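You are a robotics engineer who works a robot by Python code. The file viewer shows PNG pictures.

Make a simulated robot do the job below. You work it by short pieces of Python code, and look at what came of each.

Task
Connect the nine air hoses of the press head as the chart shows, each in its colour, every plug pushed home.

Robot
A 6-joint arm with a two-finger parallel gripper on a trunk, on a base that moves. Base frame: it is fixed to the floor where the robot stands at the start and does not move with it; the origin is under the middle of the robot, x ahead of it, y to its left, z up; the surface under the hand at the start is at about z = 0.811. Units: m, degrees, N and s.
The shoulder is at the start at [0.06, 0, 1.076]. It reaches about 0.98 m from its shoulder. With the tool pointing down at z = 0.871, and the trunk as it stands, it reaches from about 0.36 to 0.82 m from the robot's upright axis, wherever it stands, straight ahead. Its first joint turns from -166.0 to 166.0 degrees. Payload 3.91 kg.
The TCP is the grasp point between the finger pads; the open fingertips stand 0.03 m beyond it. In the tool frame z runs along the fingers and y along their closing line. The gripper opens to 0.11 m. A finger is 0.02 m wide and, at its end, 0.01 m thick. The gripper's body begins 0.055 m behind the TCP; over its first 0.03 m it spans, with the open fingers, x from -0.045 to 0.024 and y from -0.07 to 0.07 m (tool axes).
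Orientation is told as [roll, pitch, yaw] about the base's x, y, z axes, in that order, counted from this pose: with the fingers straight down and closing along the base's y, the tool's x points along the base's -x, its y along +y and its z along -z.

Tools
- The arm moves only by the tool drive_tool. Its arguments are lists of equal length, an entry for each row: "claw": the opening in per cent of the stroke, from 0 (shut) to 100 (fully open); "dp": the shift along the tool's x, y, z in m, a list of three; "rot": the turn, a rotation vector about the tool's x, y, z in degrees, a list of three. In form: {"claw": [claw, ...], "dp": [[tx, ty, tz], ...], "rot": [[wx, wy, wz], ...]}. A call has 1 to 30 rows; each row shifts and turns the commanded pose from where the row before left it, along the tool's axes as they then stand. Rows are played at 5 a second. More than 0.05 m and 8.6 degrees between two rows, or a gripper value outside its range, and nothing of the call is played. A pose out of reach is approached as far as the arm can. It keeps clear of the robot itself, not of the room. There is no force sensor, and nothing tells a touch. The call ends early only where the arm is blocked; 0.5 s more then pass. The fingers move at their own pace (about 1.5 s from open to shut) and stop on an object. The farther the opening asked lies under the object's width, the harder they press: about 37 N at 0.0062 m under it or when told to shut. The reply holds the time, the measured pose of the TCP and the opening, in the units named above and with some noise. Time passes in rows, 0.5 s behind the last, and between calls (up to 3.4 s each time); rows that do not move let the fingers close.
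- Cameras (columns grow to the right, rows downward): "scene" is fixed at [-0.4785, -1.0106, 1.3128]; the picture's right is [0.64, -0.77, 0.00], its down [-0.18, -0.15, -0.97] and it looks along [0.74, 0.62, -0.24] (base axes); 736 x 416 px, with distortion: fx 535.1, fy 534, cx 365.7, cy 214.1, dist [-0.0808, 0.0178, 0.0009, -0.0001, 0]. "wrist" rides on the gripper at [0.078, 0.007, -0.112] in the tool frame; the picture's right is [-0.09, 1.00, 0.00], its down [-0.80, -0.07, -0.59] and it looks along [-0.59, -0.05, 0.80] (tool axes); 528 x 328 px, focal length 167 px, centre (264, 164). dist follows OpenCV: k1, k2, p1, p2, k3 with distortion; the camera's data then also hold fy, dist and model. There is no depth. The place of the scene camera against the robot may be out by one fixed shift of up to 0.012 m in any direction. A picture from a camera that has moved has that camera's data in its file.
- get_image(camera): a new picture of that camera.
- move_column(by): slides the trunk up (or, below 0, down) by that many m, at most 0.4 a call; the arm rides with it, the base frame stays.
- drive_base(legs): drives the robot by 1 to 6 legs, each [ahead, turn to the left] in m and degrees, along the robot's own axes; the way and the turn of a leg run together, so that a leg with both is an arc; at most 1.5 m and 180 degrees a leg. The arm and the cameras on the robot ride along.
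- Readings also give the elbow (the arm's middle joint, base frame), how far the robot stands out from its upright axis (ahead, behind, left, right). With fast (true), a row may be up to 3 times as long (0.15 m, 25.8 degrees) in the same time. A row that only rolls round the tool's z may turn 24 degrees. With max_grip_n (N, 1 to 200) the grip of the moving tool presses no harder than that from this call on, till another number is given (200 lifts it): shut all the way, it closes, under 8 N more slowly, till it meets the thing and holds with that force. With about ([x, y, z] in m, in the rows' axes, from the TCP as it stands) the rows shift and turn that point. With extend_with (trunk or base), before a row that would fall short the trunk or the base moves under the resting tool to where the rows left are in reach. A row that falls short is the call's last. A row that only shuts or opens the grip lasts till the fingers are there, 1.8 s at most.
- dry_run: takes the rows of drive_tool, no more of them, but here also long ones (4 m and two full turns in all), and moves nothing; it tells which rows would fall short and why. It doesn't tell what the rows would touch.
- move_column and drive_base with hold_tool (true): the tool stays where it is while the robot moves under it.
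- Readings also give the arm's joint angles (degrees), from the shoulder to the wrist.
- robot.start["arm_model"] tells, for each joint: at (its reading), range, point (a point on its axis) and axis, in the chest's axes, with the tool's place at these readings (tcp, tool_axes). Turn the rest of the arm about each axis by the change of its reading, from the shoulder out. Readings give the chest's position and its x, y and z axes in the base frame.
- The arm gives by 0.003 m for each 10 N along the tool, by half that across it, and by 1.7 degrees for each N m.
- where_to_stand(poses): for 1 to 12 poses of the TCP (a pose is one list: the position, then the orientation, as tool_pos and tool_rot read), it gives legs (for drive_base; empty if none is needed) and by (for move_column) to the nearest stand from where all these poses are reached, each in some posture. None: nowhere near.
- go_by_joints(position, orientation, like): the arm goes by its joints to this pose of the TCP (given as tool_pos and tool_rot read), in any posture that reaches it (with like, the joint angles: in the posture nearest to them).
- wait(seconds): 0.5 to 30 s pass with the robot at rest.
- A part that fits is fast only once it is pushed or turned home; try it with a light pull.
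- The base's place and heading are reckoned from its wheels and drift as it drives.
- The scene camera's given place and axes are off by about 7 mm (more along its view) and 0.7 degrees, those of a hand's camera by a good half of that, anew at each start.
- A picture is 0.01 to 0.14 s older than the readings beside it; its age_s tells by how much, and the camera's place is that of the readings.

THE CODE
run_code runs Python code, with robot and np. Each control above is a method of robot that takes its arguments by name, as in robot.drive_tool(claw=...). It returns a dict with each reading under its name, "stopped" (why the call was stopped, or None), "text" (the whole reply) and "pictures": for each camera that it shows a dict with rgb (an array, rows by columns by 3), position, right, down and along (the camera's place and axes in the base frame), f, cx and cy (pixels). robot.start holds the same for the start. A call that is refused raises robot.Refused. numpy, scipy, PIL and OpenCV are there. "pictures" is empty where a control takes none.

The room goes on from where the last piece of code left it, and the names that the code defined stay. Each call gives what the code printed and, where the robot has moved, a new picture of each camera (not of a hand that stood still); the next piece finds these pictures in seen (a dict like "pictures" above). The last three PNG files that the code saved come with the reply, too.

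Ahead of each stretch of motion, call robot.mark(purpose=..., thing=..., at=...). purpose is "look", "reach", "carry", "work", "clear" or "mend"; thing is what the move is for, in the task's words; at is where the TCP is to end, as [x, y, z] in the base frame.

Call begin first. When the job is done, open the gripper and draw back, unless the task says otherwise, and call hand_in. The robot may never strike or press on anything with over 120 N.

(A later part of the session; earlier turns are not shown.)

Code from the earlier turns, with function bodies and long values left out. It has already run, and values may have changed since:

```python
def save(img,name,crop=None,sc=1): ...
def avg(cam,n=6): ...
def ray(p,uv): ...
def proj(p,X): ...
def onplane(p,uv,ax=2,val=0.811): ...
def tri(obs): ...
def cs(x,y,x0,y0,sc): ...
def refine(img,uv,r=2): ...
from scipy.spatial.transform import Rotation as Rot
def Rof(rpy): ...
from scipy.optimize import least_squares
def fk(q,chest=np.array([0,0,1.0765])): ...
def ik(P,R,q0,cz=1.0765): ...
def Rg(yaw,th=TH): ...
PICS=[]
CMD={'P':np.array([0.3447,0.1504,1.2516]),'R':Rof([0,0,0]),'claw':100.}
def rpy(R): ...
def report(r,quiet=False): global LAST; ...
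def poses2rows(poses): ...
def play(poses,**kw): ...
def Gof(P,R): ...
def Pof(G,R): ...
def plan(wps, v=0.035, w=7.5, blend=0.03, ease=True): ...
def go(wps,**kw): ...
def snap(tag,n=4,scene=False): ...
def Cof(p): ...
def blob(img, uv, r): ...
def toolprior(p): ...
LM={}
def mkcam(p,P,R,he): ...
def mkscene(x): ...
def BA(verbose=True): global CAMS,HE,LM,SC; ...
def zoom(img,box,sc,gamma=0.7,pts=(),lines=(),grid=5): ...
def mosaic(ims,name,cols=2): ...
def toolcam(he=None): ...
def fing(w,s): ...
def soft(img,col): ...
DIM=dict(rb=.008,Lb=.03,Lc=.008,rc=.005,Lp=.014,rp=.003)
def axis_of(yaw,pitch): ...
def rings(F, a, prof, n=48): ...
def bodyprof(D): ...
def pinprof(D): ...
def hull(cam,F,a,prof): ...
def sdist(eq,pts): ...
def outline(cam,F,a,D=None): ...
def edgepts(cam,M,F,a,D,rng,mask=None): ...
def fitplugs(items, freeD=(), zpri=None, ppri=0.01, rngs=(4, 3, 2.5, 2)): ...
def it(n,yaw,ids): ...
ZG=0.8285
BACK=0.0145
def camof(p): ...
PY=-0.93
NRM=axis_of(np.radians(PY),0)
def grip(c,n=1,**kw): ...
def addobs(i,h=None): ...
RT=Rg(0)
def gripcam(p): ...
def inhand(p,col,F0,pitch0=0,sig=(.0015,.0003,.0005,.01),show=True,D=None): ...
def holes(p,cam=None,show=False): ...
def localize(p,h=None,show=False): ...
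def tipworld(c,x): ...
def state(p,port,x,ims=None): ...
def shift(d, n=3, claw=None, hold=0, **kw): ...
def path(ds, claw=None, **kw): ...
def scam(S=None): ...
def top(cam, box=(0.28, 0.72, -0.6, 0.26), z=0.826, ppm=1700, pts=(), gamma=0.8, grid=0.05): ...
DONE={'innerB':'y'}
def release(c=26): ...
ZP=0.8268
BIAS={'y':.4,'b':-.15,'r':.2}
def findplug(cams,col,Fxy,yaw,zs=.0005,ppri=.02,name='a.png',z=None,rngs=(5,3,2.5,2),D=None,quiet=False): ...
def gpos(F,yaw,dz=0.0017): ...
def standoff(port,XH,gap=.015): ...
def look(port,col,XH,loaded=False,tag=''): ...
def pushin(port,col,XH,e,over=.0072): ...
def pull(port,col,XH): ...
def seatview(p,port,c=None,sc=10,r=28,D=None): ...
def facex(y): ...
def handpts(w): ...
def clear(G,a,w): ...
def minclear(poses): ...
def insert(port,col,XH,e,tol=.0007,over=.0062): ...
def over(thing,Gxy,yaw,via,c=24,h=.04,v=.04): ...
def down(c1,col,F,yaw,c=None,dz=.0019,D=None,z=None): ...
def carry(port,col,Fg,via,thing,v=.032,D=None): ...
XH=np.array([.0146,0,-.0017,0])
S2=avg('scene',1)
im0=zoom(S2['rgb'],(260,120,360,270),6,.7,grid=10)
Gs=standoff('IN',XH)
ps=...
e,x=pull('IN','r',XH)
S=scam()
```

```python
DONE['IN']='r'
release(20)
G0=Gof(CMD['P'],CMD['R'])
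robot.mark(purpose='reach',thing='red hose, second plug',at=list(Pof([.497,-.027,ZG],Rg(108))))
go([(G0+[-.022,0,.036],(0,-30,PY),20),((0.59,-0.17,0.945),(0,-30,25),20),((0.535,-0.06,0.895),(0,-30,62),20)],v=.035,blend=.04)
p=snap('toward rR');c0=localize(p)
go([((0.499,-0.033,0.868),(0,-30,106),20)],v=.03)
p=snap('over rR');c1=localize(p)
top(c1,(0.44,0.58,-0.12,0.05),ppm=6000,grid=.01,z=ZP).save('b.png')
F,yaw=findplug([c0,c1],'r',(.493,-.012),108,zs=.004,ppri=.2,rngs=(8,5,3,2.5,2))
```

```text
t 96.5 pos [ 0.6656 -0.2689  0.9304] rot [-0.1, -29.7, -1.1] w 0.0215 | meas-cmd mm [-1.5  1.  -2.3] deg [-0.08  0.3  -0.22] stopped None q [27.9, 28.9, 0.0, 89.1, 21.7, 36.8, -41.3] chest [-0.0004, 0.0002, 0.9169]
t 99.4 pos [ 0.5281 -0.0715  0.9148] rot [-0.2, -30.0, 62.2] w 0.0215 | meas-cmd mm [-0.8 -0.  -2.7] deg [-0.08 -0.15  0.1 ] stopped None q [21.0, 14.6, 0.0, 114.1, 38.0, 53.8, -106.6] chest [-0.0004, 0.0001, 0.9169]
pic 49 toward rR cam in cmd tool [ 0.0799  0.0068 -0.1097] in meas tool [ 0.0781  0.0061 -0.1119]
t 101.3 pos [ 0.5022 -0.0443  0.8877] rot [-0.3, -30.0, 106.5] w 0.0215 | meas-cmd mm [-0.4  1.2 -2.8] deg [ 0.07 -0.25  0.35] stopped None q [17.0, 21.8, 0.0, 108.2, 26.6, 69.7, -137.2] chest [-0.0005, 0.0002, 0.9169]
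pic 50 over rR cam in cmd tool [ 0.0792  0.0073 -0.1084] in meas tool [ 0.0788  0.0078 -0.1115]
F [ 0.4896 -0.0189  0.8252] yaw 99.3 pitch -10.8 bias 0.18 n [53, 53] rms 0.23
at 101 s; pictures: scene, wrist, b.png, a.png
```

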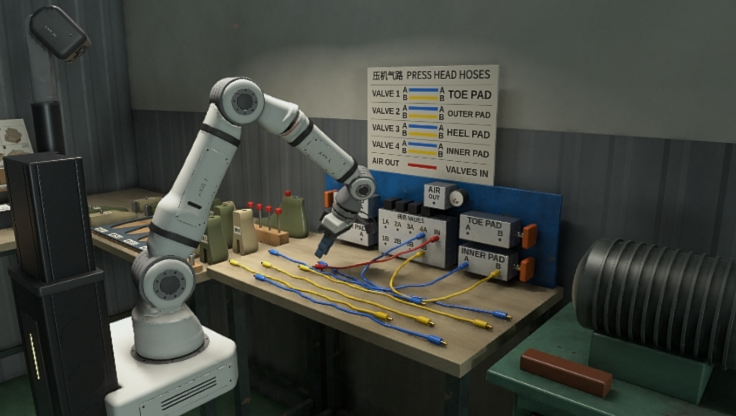

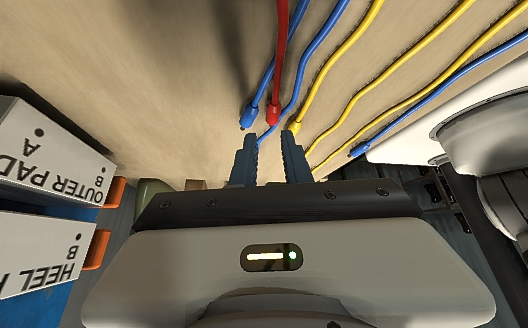

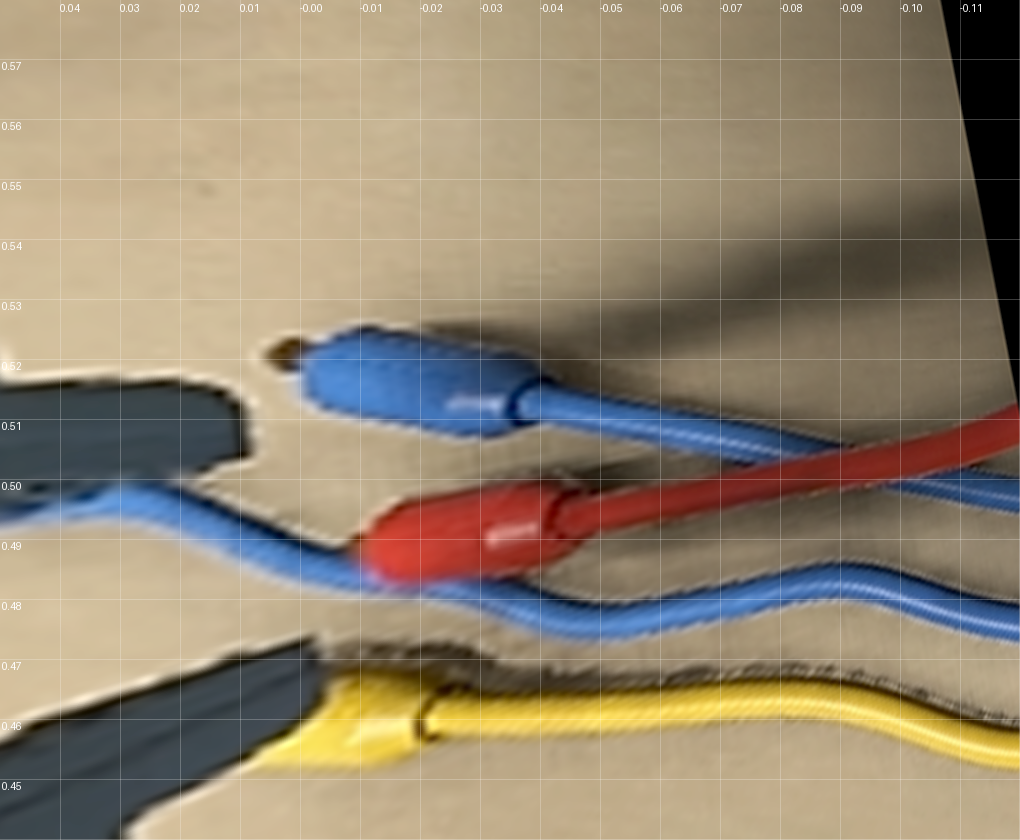

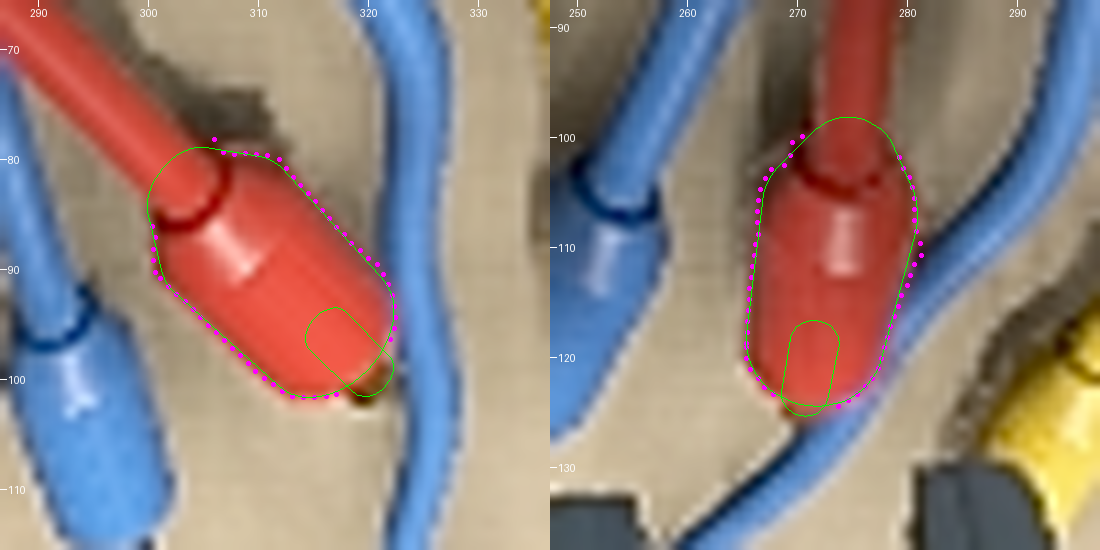

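```python
print(c0['h'].keys(),c1['h'].keys(),c0['P']-PICS[49]['cP'],c1['P']-PICS[50]['cP'])
def jointfit(pics,plugs,pins={},rngs=(4,3,2.5,2),name='a.png'):
    # plugs: (col,F,yaw_deg,pitch_deg,zsig,psig,[pic numbers]); pins: {(plug j, pic i): uv of the pin end's centre}
    base=[localize(p) for p in pics];pri=[toolprior(p) for p in pics];n=len(pics)
    x=np.r_[np.ravel([np.r_[b['P']-q[0],Rot.from_matrix(b['R']@q[1].T).as_rotvec()] for b,q in zip(base,pri)]),np.ravel([np.r_[q[1],np.radians(q[2]),np.radians(q[3]),BIAS[q[0]]] for q in plugs])]
    def un(x):
        cs_=[mkcam(p,q[0]+x[6*i:6*i+3],Rot.from_rotvec(x[6*i+3:6*i+6]).as_matrix()@q[1],HE) for i,(p,q) in enumerate(zip(pics,pri))]
        return cs_,x[6*n:].reshape(-1,6)
    for rng in rngs:
        cs_,Q=un(x);E={(j,i):edgepts(cs_[i],soft(pics[i]['rgb'],pl_[0]),Q[j,:3],axis_of(Q[j,3],Q[j,4]),DIM,rng) for j,pl_ in enumerate(plugs) for i in pl_[6]}
        def f(x):
            cs_,Q=un(x);r=[(x[:6*n].reshape(-1,6)/[.0007,.0007,.0007,.0015,.0015,.0015]).ravel()]
            for c,b in zip(cs_,base):
                if b['h']: r.append(((proj(c,[LM[k] for k in b['h']])-list(b['h'].values()))/.3).ravel())
            for (j,i),e in E.items():
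                if len(e): r.append((sdist(hull(cs_[i],Q[j,:3],axis_of(Q[j,3],Q[j,4]),bodyprof(DIM))[1],e)-Q[j,5])/.7)
            for (j,i),uv in pins.items(): r.append((proj(cs_[i],Q[j,:3]+axis_of(Q[j,3],Q[j,4])*(DIM['Lp']-.0016))[0]-uv)/.2)
            for j,q in enumerate(plugs): r.append([(Q[j,2]-q[1][2])/q[4],(Q[j,4]-np.radians(q[3]))/q[5],(Q[j,5]-BIAS[q[0]])/.25])
            return np.concatenate(r)
        s=least_squares(f,x,loss='soft_l1',x_scale=np.r_[[.001]*(6*n),np.tile([.001,.001,.001,.03,.03,.3],len(plugs))]);x=s.x
    cs_,Q=un(x);sd=np.sqrt(np.diag(np.linalg.inv(s.jac.T@s.jac)))[6*n:].reshape(-1,6);ims=[]
    for j,q in enumerate(plugs):
        print(q[0],Q[j,:3],'yaw %.1f pitch %.1f +- %.1f'%(np.degrees(Q[j,3]),np.degrees(Q[j,4]),np.degrees(sd[j,4])))
        for i in q[6]:
            a=axis_of(Q[j,3],Q[j,4]);c=proj(cs_[i],Q[j,:3]-a*.012)[0];ims.append(zoom(pics[i]['rgb'],(c[0]-22,c[1]-22,c[0]+22,c[1]+22),11,pts=E[j,i],lines=outline(cs_[i],Q[j,:3],a),grid=5))
    mosaic(ims,name,min(3,len(ims)));return cs_,Q
BIAS['r']=.05
cs_,Q=jointfit([PICS[49],PICS[50]],[('r',[.4896,-.0189,ZP],99,-8,.0006,.2,[0,1]),('b',[.518,-.006,ZP],80,0,.0004,.02,[0,1])],pins={(0,0):(319.3,100.0),(0,1):(270.4,123.9)})
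print([c['P']-p['cP'] for c,p in zip(cs_,PICS[49:51])])
mosaic([top(cs_[0],(0.45,0.54,-0.08,0.02),ppm=8000,grid=.01,z=.823),top(cs_[1],(0.45,0.54,-0.08,0.02),ppm=8000,grid=.01,z=.823)],'b.png')
```

```text
dict_keys(['outerA', '1A', '2A', '3A', '1B', '2B', '3B']) dict_keys(['outerB', 'outerA']) [-0.0011  0.0001 -0.0023] [-0.0003 -0.0003 -0.0022]
r [ 0.4899 -0.0203  0.8267] yaw 98.6 pitch -10.1 +- 0.6
b [ 0.5181 -0.0092  0.8267] yaw 79.6 pitch -0.4 +- 0.9
[array([-0.0009,  0.    , -0.0023]), array([-0.0006, -0.0006, -0.0021])]
at 101 s; pictures: a.png, b.png
```

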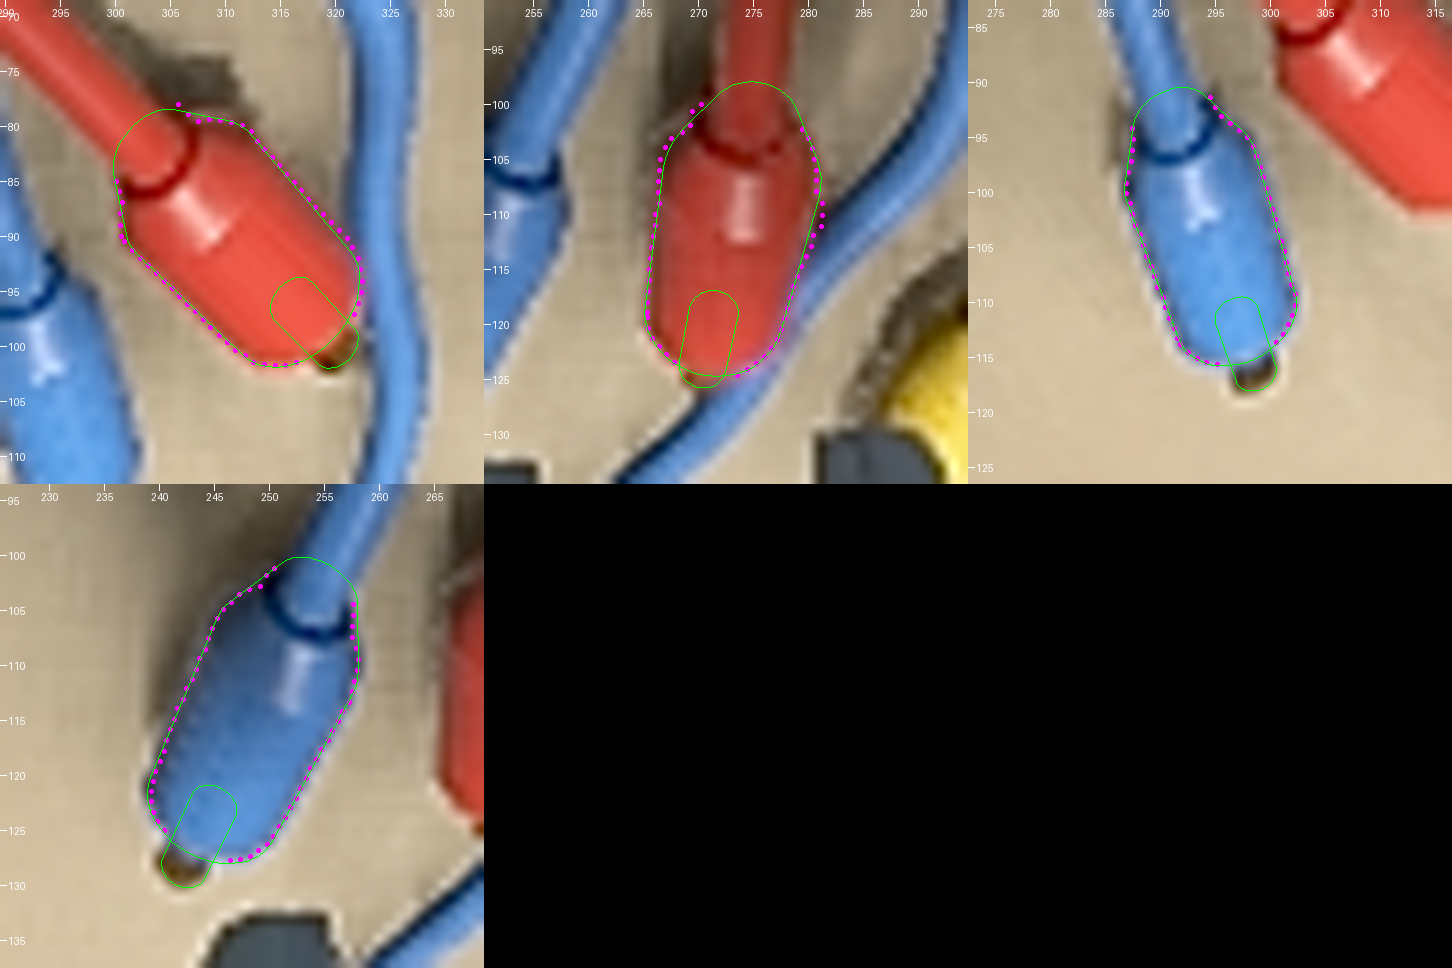

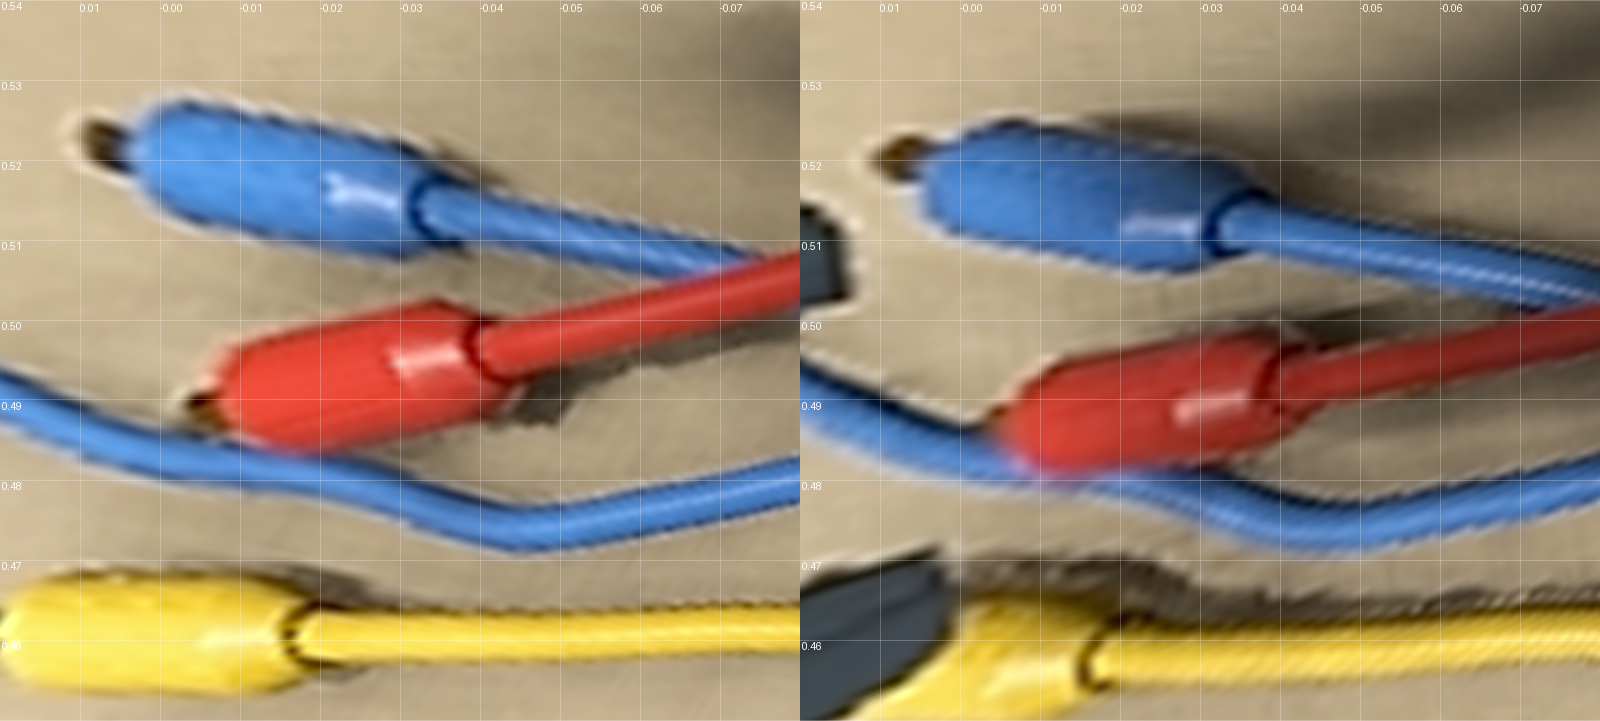

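```python
CMD['P']=CMD['P']+[-.0005,-.0002,-.0021]
F=Q[0,:3];yaw=np.degrees(Q[0,3]);a=axis_of(Q[0,3],Q[0,4]);ah=axis_of(Q[0,3],0);upv=np.cross(a,np.cross([0,0,1.],a));upv/=np.linalg.norm(upv)
th=30+np.degrees(Q[0,4]);G=F-a*BACK+upv*.0016;print(G,th)
A=(0,-th,yaw)
robot.mark(purpose='reach',thing='red hose, second plug',at=list(Pof(G,Rof(A))))
go([(G+ah*.024+[0,0,.017],A,16.8),(G+ah*.024+[0,0,.004],A,16.8)],v=.012,w=4,blend=.004)
p=snap('rR nose');c2=localize(p)
Ff=c2['R'].T@(F-c2['P']);print('F in tool frame',Ff*1e3,'G real',Gof(c2['P'],c2['R']),Gof(CMD['P'],CMD['R']))
mosaic([zoom(p['rgb'],(225,95,315,175),11,lines=outline(c2,F,a)+outline(c2,Q[1,:3],axis_of(Q[1,3],0)))],'a.png',1)
```

```text
[ 0.4919 -0.0341  0.8308] 19.94523613764805
t 103.0 pos [ 0.4902 -0.017   0.8592] rot [0.2, -19.9, 98.6] w 0.0185 | meas-cmd mm [ 0.5  2.2 -0. ] deg [-0.07  0.18  0.1 ] stopped None q [11.2, 18.0, 0.0, 116.7, 23.0, 54.7, -124.8] chest [-0.0004, 0.0002, 0.9169]
pic 51 rR nose cam in cmd tool [ 0.079   0.0064 -0.1111] in meas tool [ 0.081   0.0076 -0.1117]
F in tool frame [12.9251 -0.0601 29.8771] G real [ 0.4882 -0.0096  0.8347] [ 0.4884 -0.0104  0.8348]
at 103 s; pictures: scene, wrist, a.png
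```

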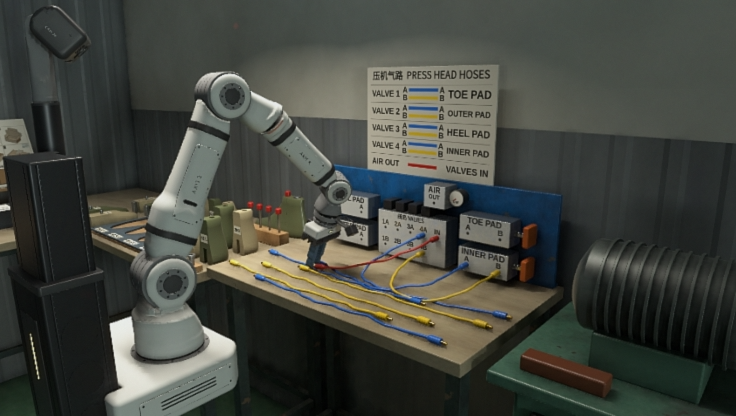

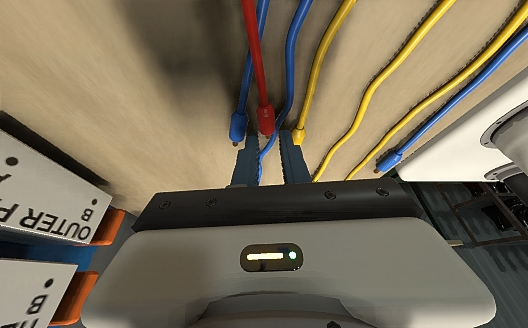

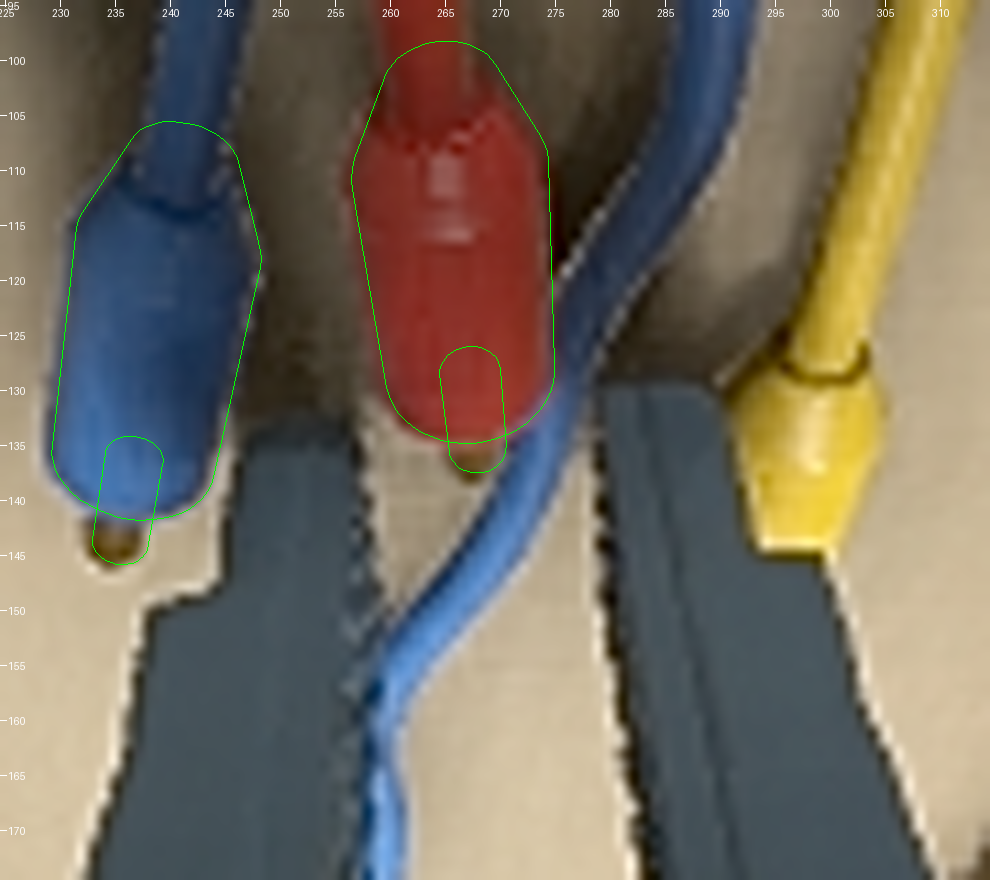

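```python
go([(G+ah*.008+[0,0,.0036],A,16.8),(G-ah*.0005+[0,0,.0002],A,16.8)],v=.007,w=4,blend=.003)
p=snap('at rR');c3=localize(p)
print('G real',Gof(c3['P'],c3['R']),Gof(CMD['P'],CMD['R']))
x,im=inhand(p,'r',[.0148,0,-.0016],sig=(.004,.002,.0005,.03))
mosaic([zoom(p['rgb'],(225,105,315,175),11,lines=outline(c3,F,a)),im],'a.png',2)
```

```text
t 104.5 pos [ 0.4933 -0.0416  0.8573] rot [0.3, -20.0, 98.6] w 0.0185 | meas-cmd mm [-0.   1.8  1.9] deg [0.01 0.29 0.13] stopped None q [14.1, 19.4, 0.0, 115.2, 22.4, 55.8, -127.0] chest [-0.0007, 0.0002, 0.9158]
pic 52 at rR cam in cmd tool [ 0.0773  0.0061 -0.1126] in meas tool [ 0.0795  0.0069 -0.1115]
G real [ 0.4919 -0.0338  0.8322] [ 0.492  -0.0346  0.831 ]
in hand F mm [11.9364  0.0167 -1.692 ] pitch -0.05063495879326413 n 16
at 105 s; pictures: scene, wrist, a.png
```

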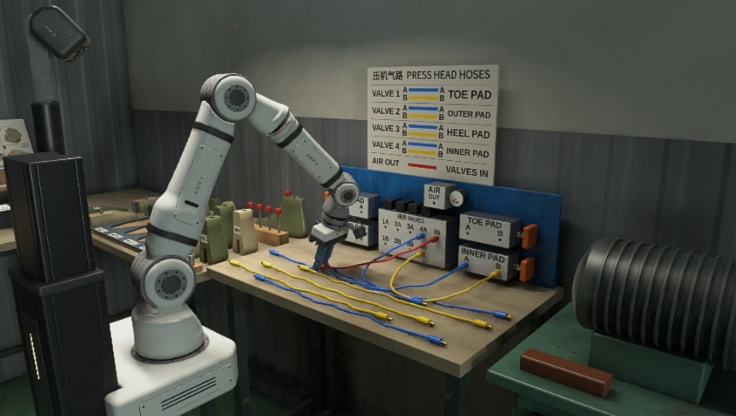

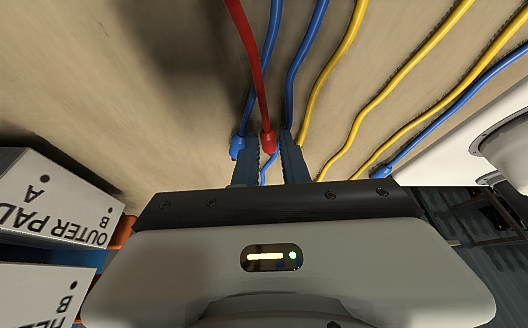

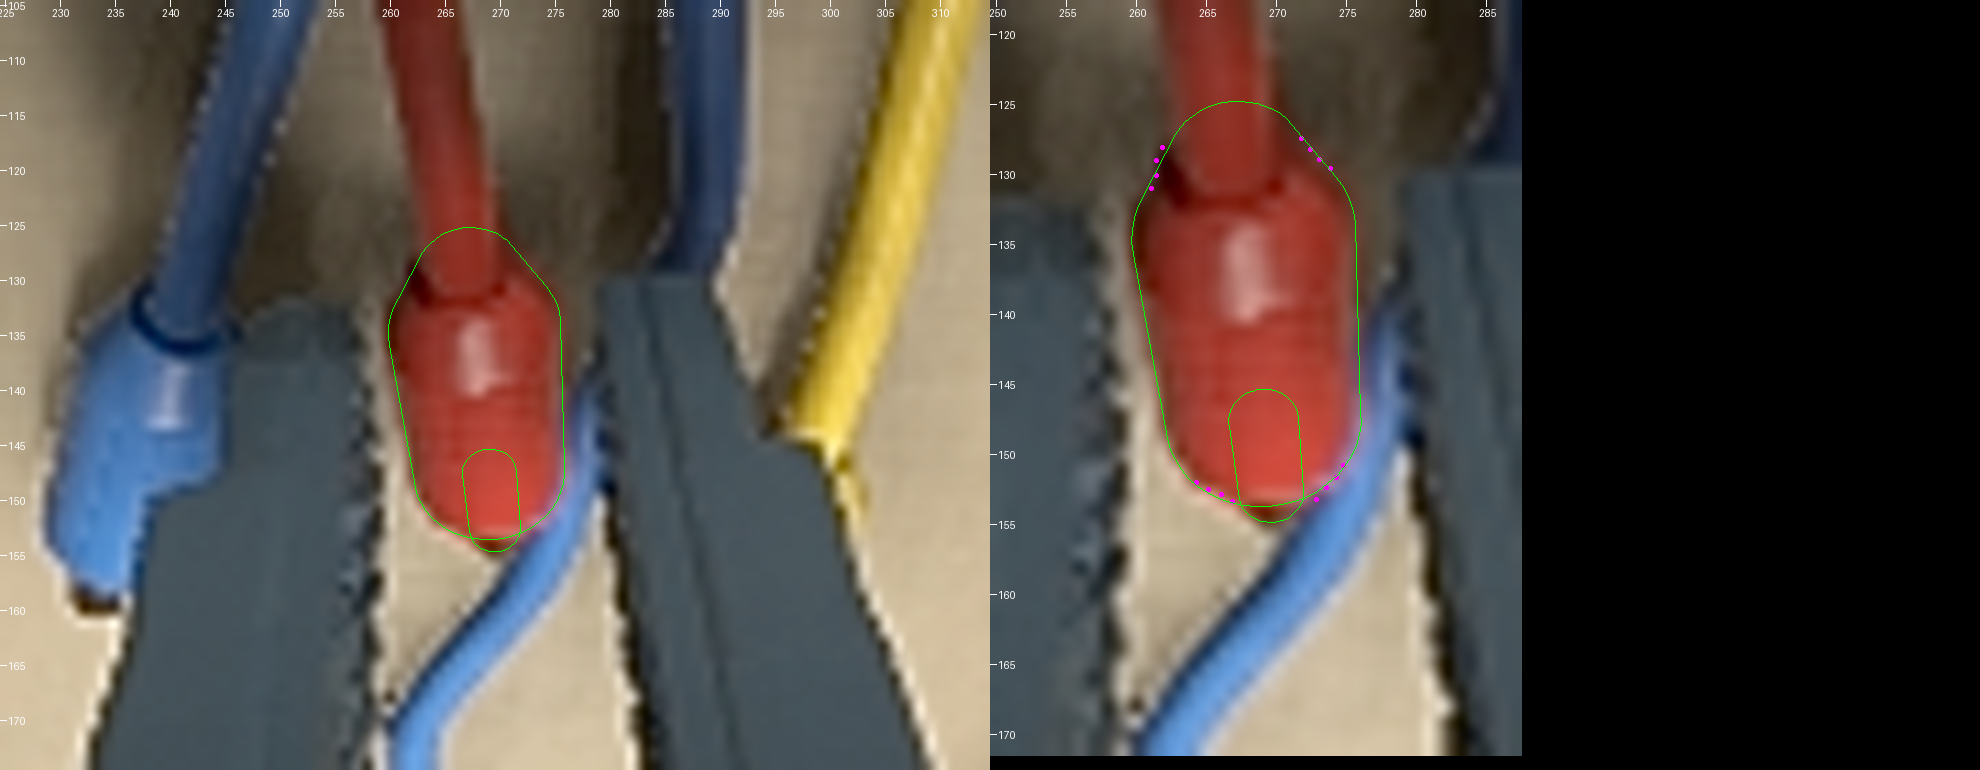

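```python
Fg=RT@c3['R'].T@(F-Gof(c3['P'],c3['R']));print(Fg*1e3,RT@c3['R'].T@a)
grip(0)
robot.mark(purpose='carry',thing='red hose, second plug, to AIR OUT',at=list(Pof(LM['air']-NRM*BACK,Rg(PY))))
G0=Gof(CMD['P'],CMD['R'])
go([(G0+[.002,-.004,.025],(0,-21,97),0),((0.52,-0.075,0.905),(0,-27,82),0)],v=.025,w=6,blend=.015)
p=snap('rR lifted');x,im=inhand(p,'r',[Fg[0],0,Fg[2]],sig=(.003,.0003,.0004,.02));mosaic([im,zoom(p['rgb'],(250,118,288,172),14)],'a.png')
```

```text
[14.4464 -0.0781 -3.1095] [ 1.     -0.0021 -0.0019]
t 105.4 pos [ 0.493  -0.0423  0.8559] rot [0.6, -20.1, 98.4] w 0.0137 | meas-cmd mm [-0.3  1.1  0.5] deg [0.07 0.58 0.03] stopped None q [14.1, 19.4, 0.0, 115.1, 22.3, 56.0, -126.9] chest [-0.0008, -0.0, 0.9157]
t 107.1 pos [ 0.5184 -0.0858  0.9272] rot [0.2, -27.3, 81.9] w 0.0136 | meas-cmd mm [ 0.   0.9 -1. ] deg [ 0.32  0.13 -0.01] stopped None q [22.0, 17.1, 0.0, 107.3, 29.2, 65.8, -118.5] chest [-0.0004, -0.0, 0.9157]
pic 53 rR lifted cam in cmd tool [ 0.0795  0.0062 -0.1109] in meas tool [ 0.0793  0.0063 -0.1126]
in hand F mm [14.2037  0.1717 -3.1631] pitch -0.11358253737046935 n 15
at 107 s; pictures: scene, wrist, a.png
```

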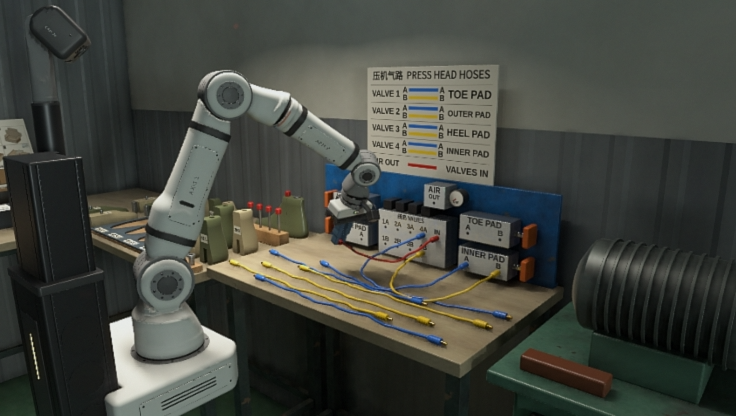

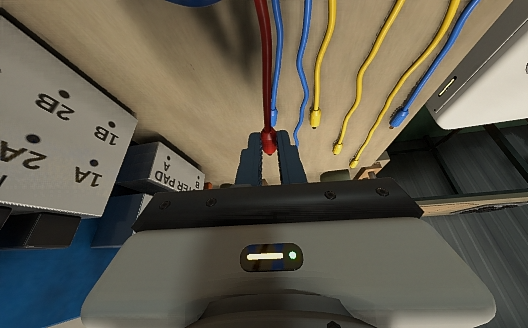

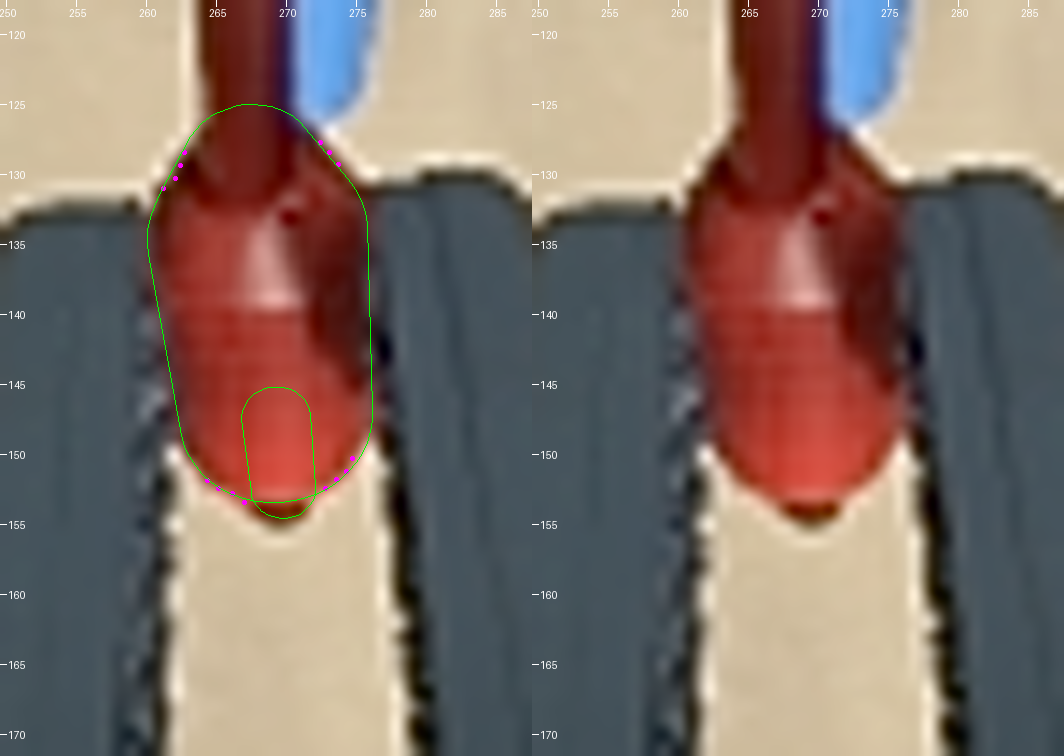

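```python
XH=np.array([.0143,0,-.0028,0]);Gs=standoff('air',XH)
ps=plan([((0.575,-0.18,0.985),(0,-30,38),0),(Gs-NRM*.024,(0,-30,PY),0),(Gs,(0,-30,PY),0)],v=.03,w=7.5,blend=.03);print(minclear(ps));play(ps)
e,x=look('air','r',XH)
```

```text
{'tip': 32, 'finger': 45, 'root': 112, 'rail': 104, 'lump': 84, 'cam': 185, 'wrist': 121}
t 110.5 pos [ 0.642  -0.2542  1.0285] rot [-0.3, -30.0, -0.9] w 0.0136 | meas-cmd mm [0.4 1.5 2.2] deg [-0.26  0.   -0.12] stopped None q [27.8, 20.7, 0.0, 86.4, 17.9, 46.8, -36.2] chest [-0.0006, 0.0001, 0.9157]
pic 54 air  cam in cmd tool [ 0.0777  0.0089 -0.1112] in meas tool [ 0.0791  0.0069 -0.1095]
in hand F mm [13.7234  0.0219 -2.9987] pitch -0.04681442268040997 n 14
holes ['heelA', 'outerB', 'outerA', '1A', '2A', '3A', '1B', '2B', '3B', 'air', 'toeA', 'toeB'] tip-port mm (in,left,up) [-14.97   0.96   1.26] axis deg [0.01 0.11] pose-cmd [0.04 0.97 1.21]
at 110 s; pictures: scene, wrist, a.png
```

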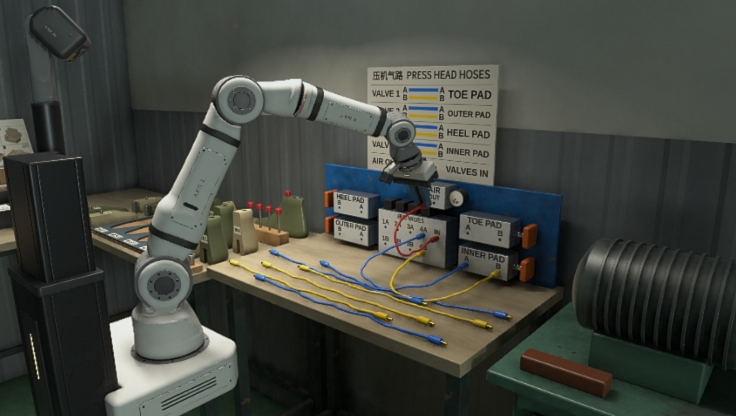

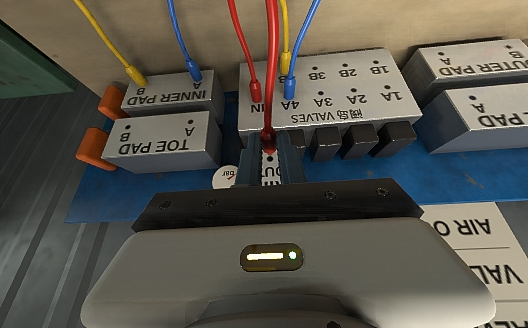

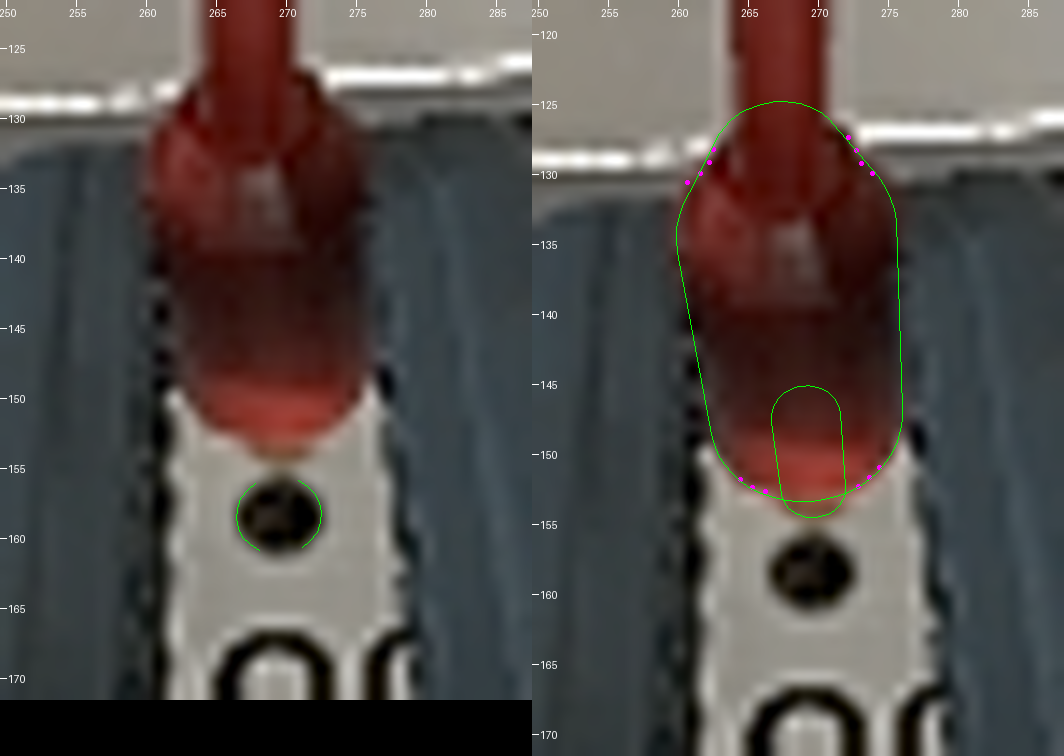

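```python
e[2]*=2
e=insert('air','r',XH,e)
```

```text
t 111.4 pos [ 0.6549 -0.2556  1.0248] rot [-0.2, -30.0, -0.9] w 0.0136 | meas-cmd mm [ 0.5  1.1 -0.4] deg [-0.17  0.   -0.07] stopped None q [27.3, 22.5, 0.0, 84.1, 17.5, 47.3, -35.4] chest [-0.0004, -0.0, 0.9157]
pic 55 air mouth cam in cmd tool [ 0.0776  0.0076 -0.1116] in meas tool [ 0.0778  0.0062 -0.1123]
in hand F mm [13.6668  0.033  -2.9643] pitch -0.001749590126435762 n 14
holes ['heelA', 'outerA', '1A', '2A', '3A', '1B', '2B', '3B', 'toeA', 'toeB'] tip-port mm (in,left,up) [-2.61  0.18 -0.34] axis deg [0.04 0.05] pose-cmd [-0.36  0.94  0.64]
t 112.7 pos [ 0.6638 -0.2578  1.0257] rot [-0.4, -30.0, -0.8] w 0.0136 | meas-cmd mm [-0.7 -0.8  0.2] deg [-0.35  0.01 -0.07] stopped None q [26.9, 23.7, 0.0, 82.1, 16.8, 48.0, -34.4] chest [-0.0009, -0.0, 0.9157]
pic 56 air half cam in cmd tool [ 0.0785  0.0074 -0.1115] in meas tool [ 0.078   0.0077 -0.111 ]
in hand F mm [13.7947  0.0016 -2.9335] pitch 0.006361187745593987 n 13
holes ['heelA', 'outerA', '1A', '2A', '3A', '1B', '2B', '3B', 'toeA', 'toeB'] tip-port mm (in,left,up) [ 5.94 -0.   -0.11] axis deg [-0.02 -0.1 ] pose-cmd [-1.92  0.95  0.7 ]
t 114.1 pos [ 0.6696 -0.2579  1.0266] rot [0.2, -29.2, -0.8] w 0.0136 | meas-cmd mm [-6.7 -0.7  1.1] deg [0.19 0.8  0.23] stopped None q [26.5, 25.3, 0.0, 79.4, 16.1, 50.0, -33.3] chest [-0.0002, 0.0005, 0.9176]
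pic 57 air home cam in cmd tool [ 0.0808  0.0064 -0.1172] in meas tool [ 0.0772  0.0079 -0.1118]
in hand F mm [13.6659 -0.001  -2.9536] pitch 0.0072834469157986095 n 13
holes ['heelA', 'outerA', '1A', '2A', '3A', '1B', '2B', '3B', 'toeA', 'toeB'] tip-port mm (in,left,up) [12.51 -0.09  0.03] axis deg [ 0.11 -0.94] pose-cmd [-7.14  0.86  1.24]
at 114 s; pictures: scene, wrist, a.png
```

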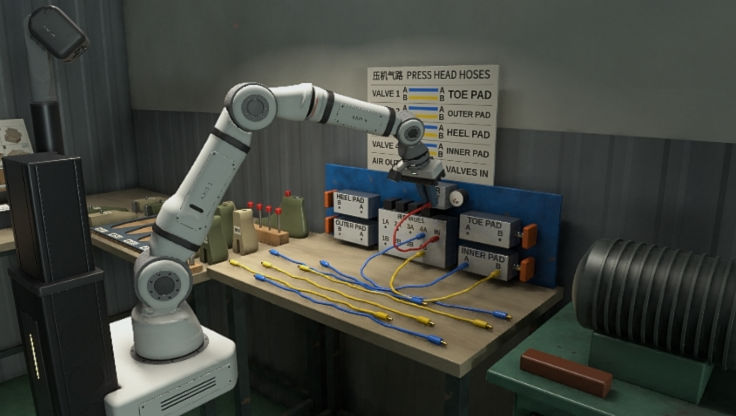

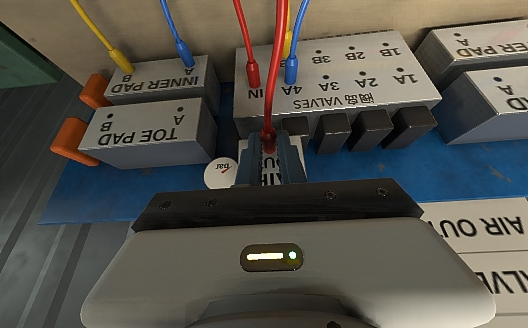

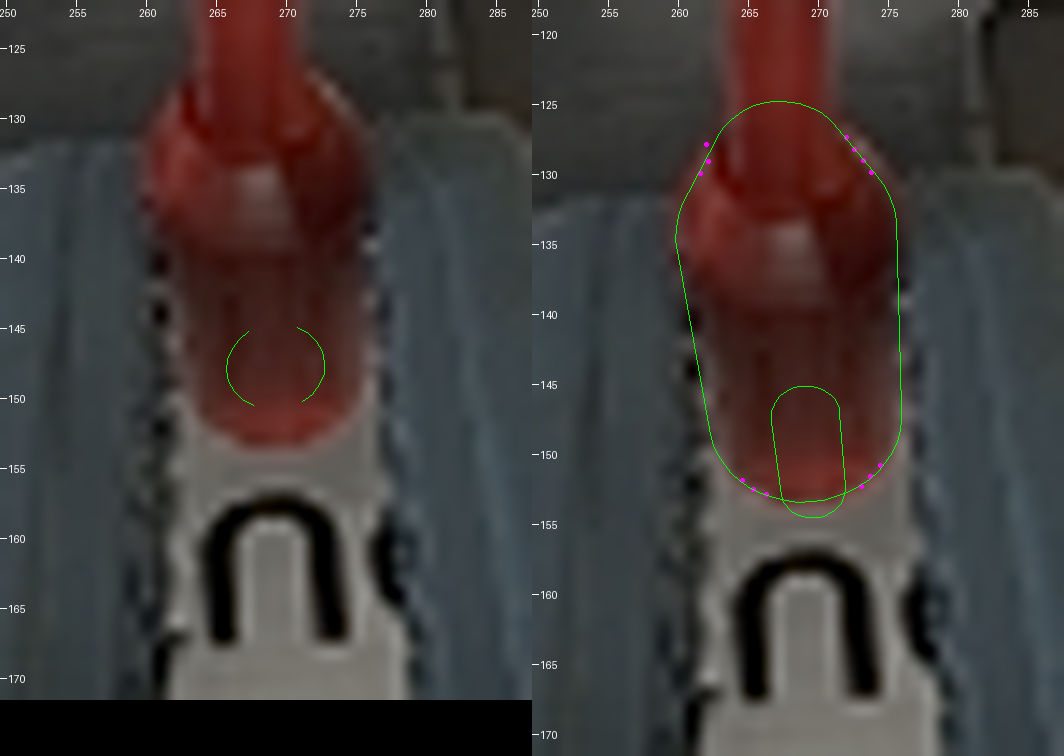

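```python
e,x=pull('air','r',XH)
if e[0]>.0115:
    DONE['air']='r'
    release(20)
    CMD['P']=CMD['P']+[0,.0004,.0006]
    c1=over('yellow hose, left plug',(.4605,-.006),90,[((0.58,-0.13,1.01),25),((0.475,-0.03,.91),78)],c=18)
    F,yaw=findplug([c1],'y',(.4605,.008),90)
```

```text
t 114.9 pos [ 0.6689 -0.2574  1.0271] rot [0.1, -30.1, -1.0] w 0.0136 | meas-cmd mm [ 1.9 -0.4  1.6] deg [ 0.08 -0.1  -0.02] stopped None q [26.8, 24.4, 0.0, 81.0, 17.2, 48.3, -34.3] chest [0.0005, -0.0004, 0.9174]
pic 58 air pull cam in cmd tool [ 0.0756  0.0064 -0.1103] in meas tool [ 0.0779  0.0069 -0.11  ]
in hand F mm [13.7293 -0.0398 -2.9266] pitch 0.010670976564632917 n 13
holes ['heelA', 'outerA', '1A', '2A', '3A', '1B', '2B', '3B', 'toeA', 'toeB'] tip-port mm (in,left,up) [12.41 -0.06  0.2 ] axis deg [0.03 0.11] pose-cmd [2.06 0.78 0.92]
t 115.7 pos [ 0.6672 -0.2559  1.0254] rot [-0.2, -29.9, -0.7] w 0.0214 | meas-cmd mm [ 0.2  1.1 -0.1] deg [-0.17  0.1   0.13] stopped None q [26.7, 24.2, 0.0, 81.5, 16.7, 48.2, -34.2] chest [0.0002, -0.0004, 0.9174]
{'tip': 13, 'finger': 26, 'root': 94, 'rail': 86, 'lump': 65, 'cam': 190, 'wrist': 103}
t 119.3 pos [ 0.4593 -0.0251  0.8907] rot [0.0, -30.1, 90.1] w 0.0196 | meas-cmd mm [-1.2 -0.1 -0.3] deg [0.1 0.  0.1] stopped None q [17.6, 13.1, 0.0, 120.8, 33.2, 60.7, -128.1] chest [0.0002, -0.0004, 0.9174]
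pic 59 over yellow hose, left plug cam in cmd tool [ 0.0791  0.0068 -0.1114] in meas tool [ 0.0786  0.0058 -0.1118]
F [0.4611 0.0057 0.8267] yaw 88.5 pitch -0.3 bias 0.32 n [59] rms 0.19
at 119 s; pictures: scene, wrist, b.png, a.png
```

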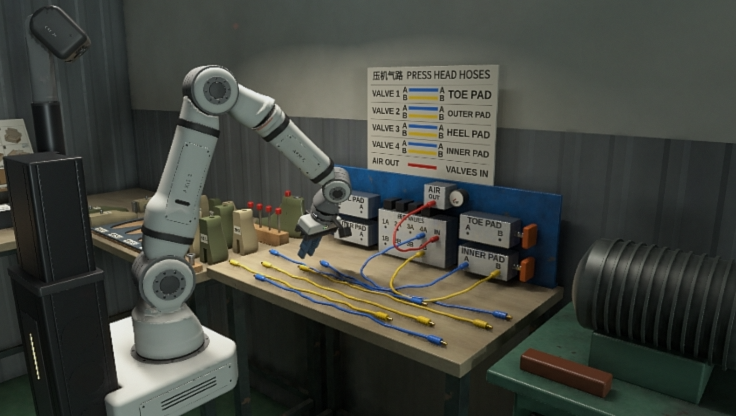

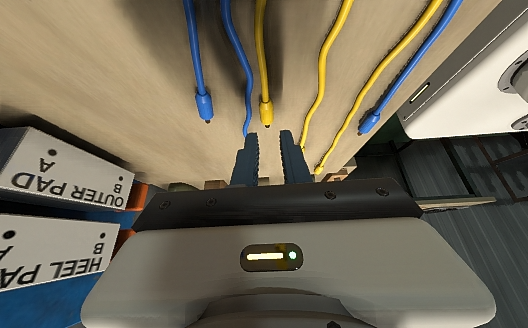

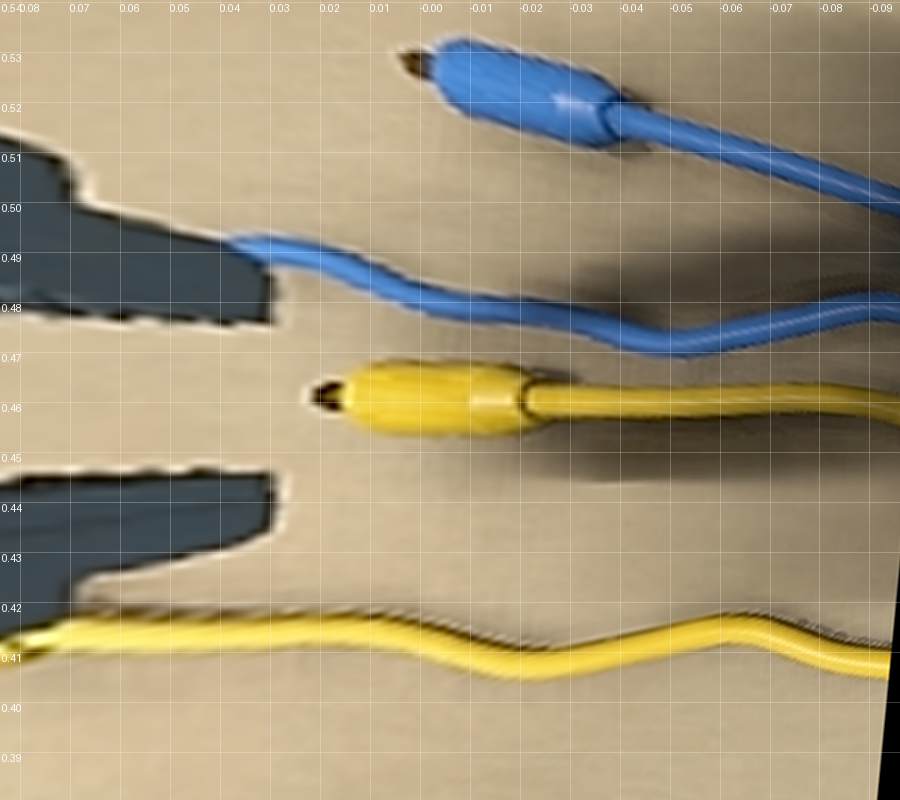

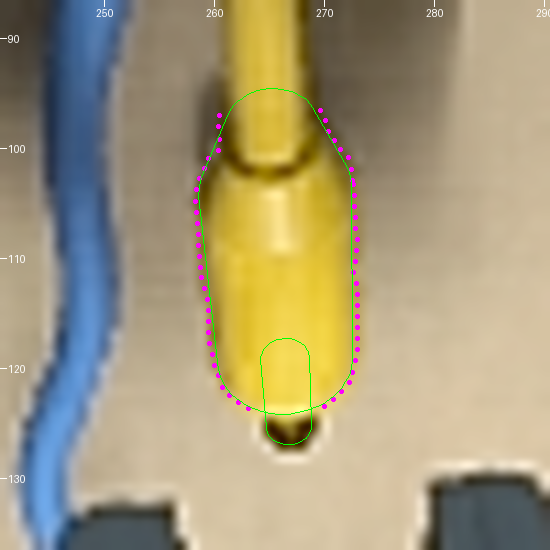

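```python
G=gpos(F,yaw,.0017);A=(0,-30,yaw);side=np.array([-np.sin(np.radians(yaw)),np.cos(np.radians(yaw)),0])
go([(G+[0,0,.02],A,17),(G+[0,0,.0065]+side*.0005,A,17),(G+side*.0058+[0,0,.005],A,17),(G+side*.0058,A,17)],v=.009,w=5,blend=.002)
p=snap('at y3L');c2=localize(p);print('G real',Gof(c2['P'],c2['R']))
F2,yaw2=findplug([c2],'y',F[:2]+side[:2]*.004,yaw)
Fg=RT@c2['R'].T@(F2-Gof(c2['P'],c2['R']));print(Fg*1e3)
```

```text
t 121.2 pos [ 0.4528 -0.0207  0.8512] rot [0.1, -30.1, 88.8] w 0.0196 | meas-cmd mm [-1.8  0.9  0.2] deg [0.1  0.08 0.37] stopped None q [17.6, 16.1, 0.0, 124.5, 36.1, 54.6, -131.7] chest [0.0001, -0.0004, 0.9174]
pic 60 at y3L cam in cmd tool [ 0.0793  0.0066 -0.1114] in meas tool [ 0.08    0.0057 -0.1118]
G real [ 0.454  -0.0087  0.8284]
F [0.4553 0.0065 0.8267] yaw 91.5 pitch -0.5 bias 0.17 n [56] rms 0.18
[15.1832 -0.9538 -1.686 ]
at 121 s; pictures: scene, wrist, a.png
```

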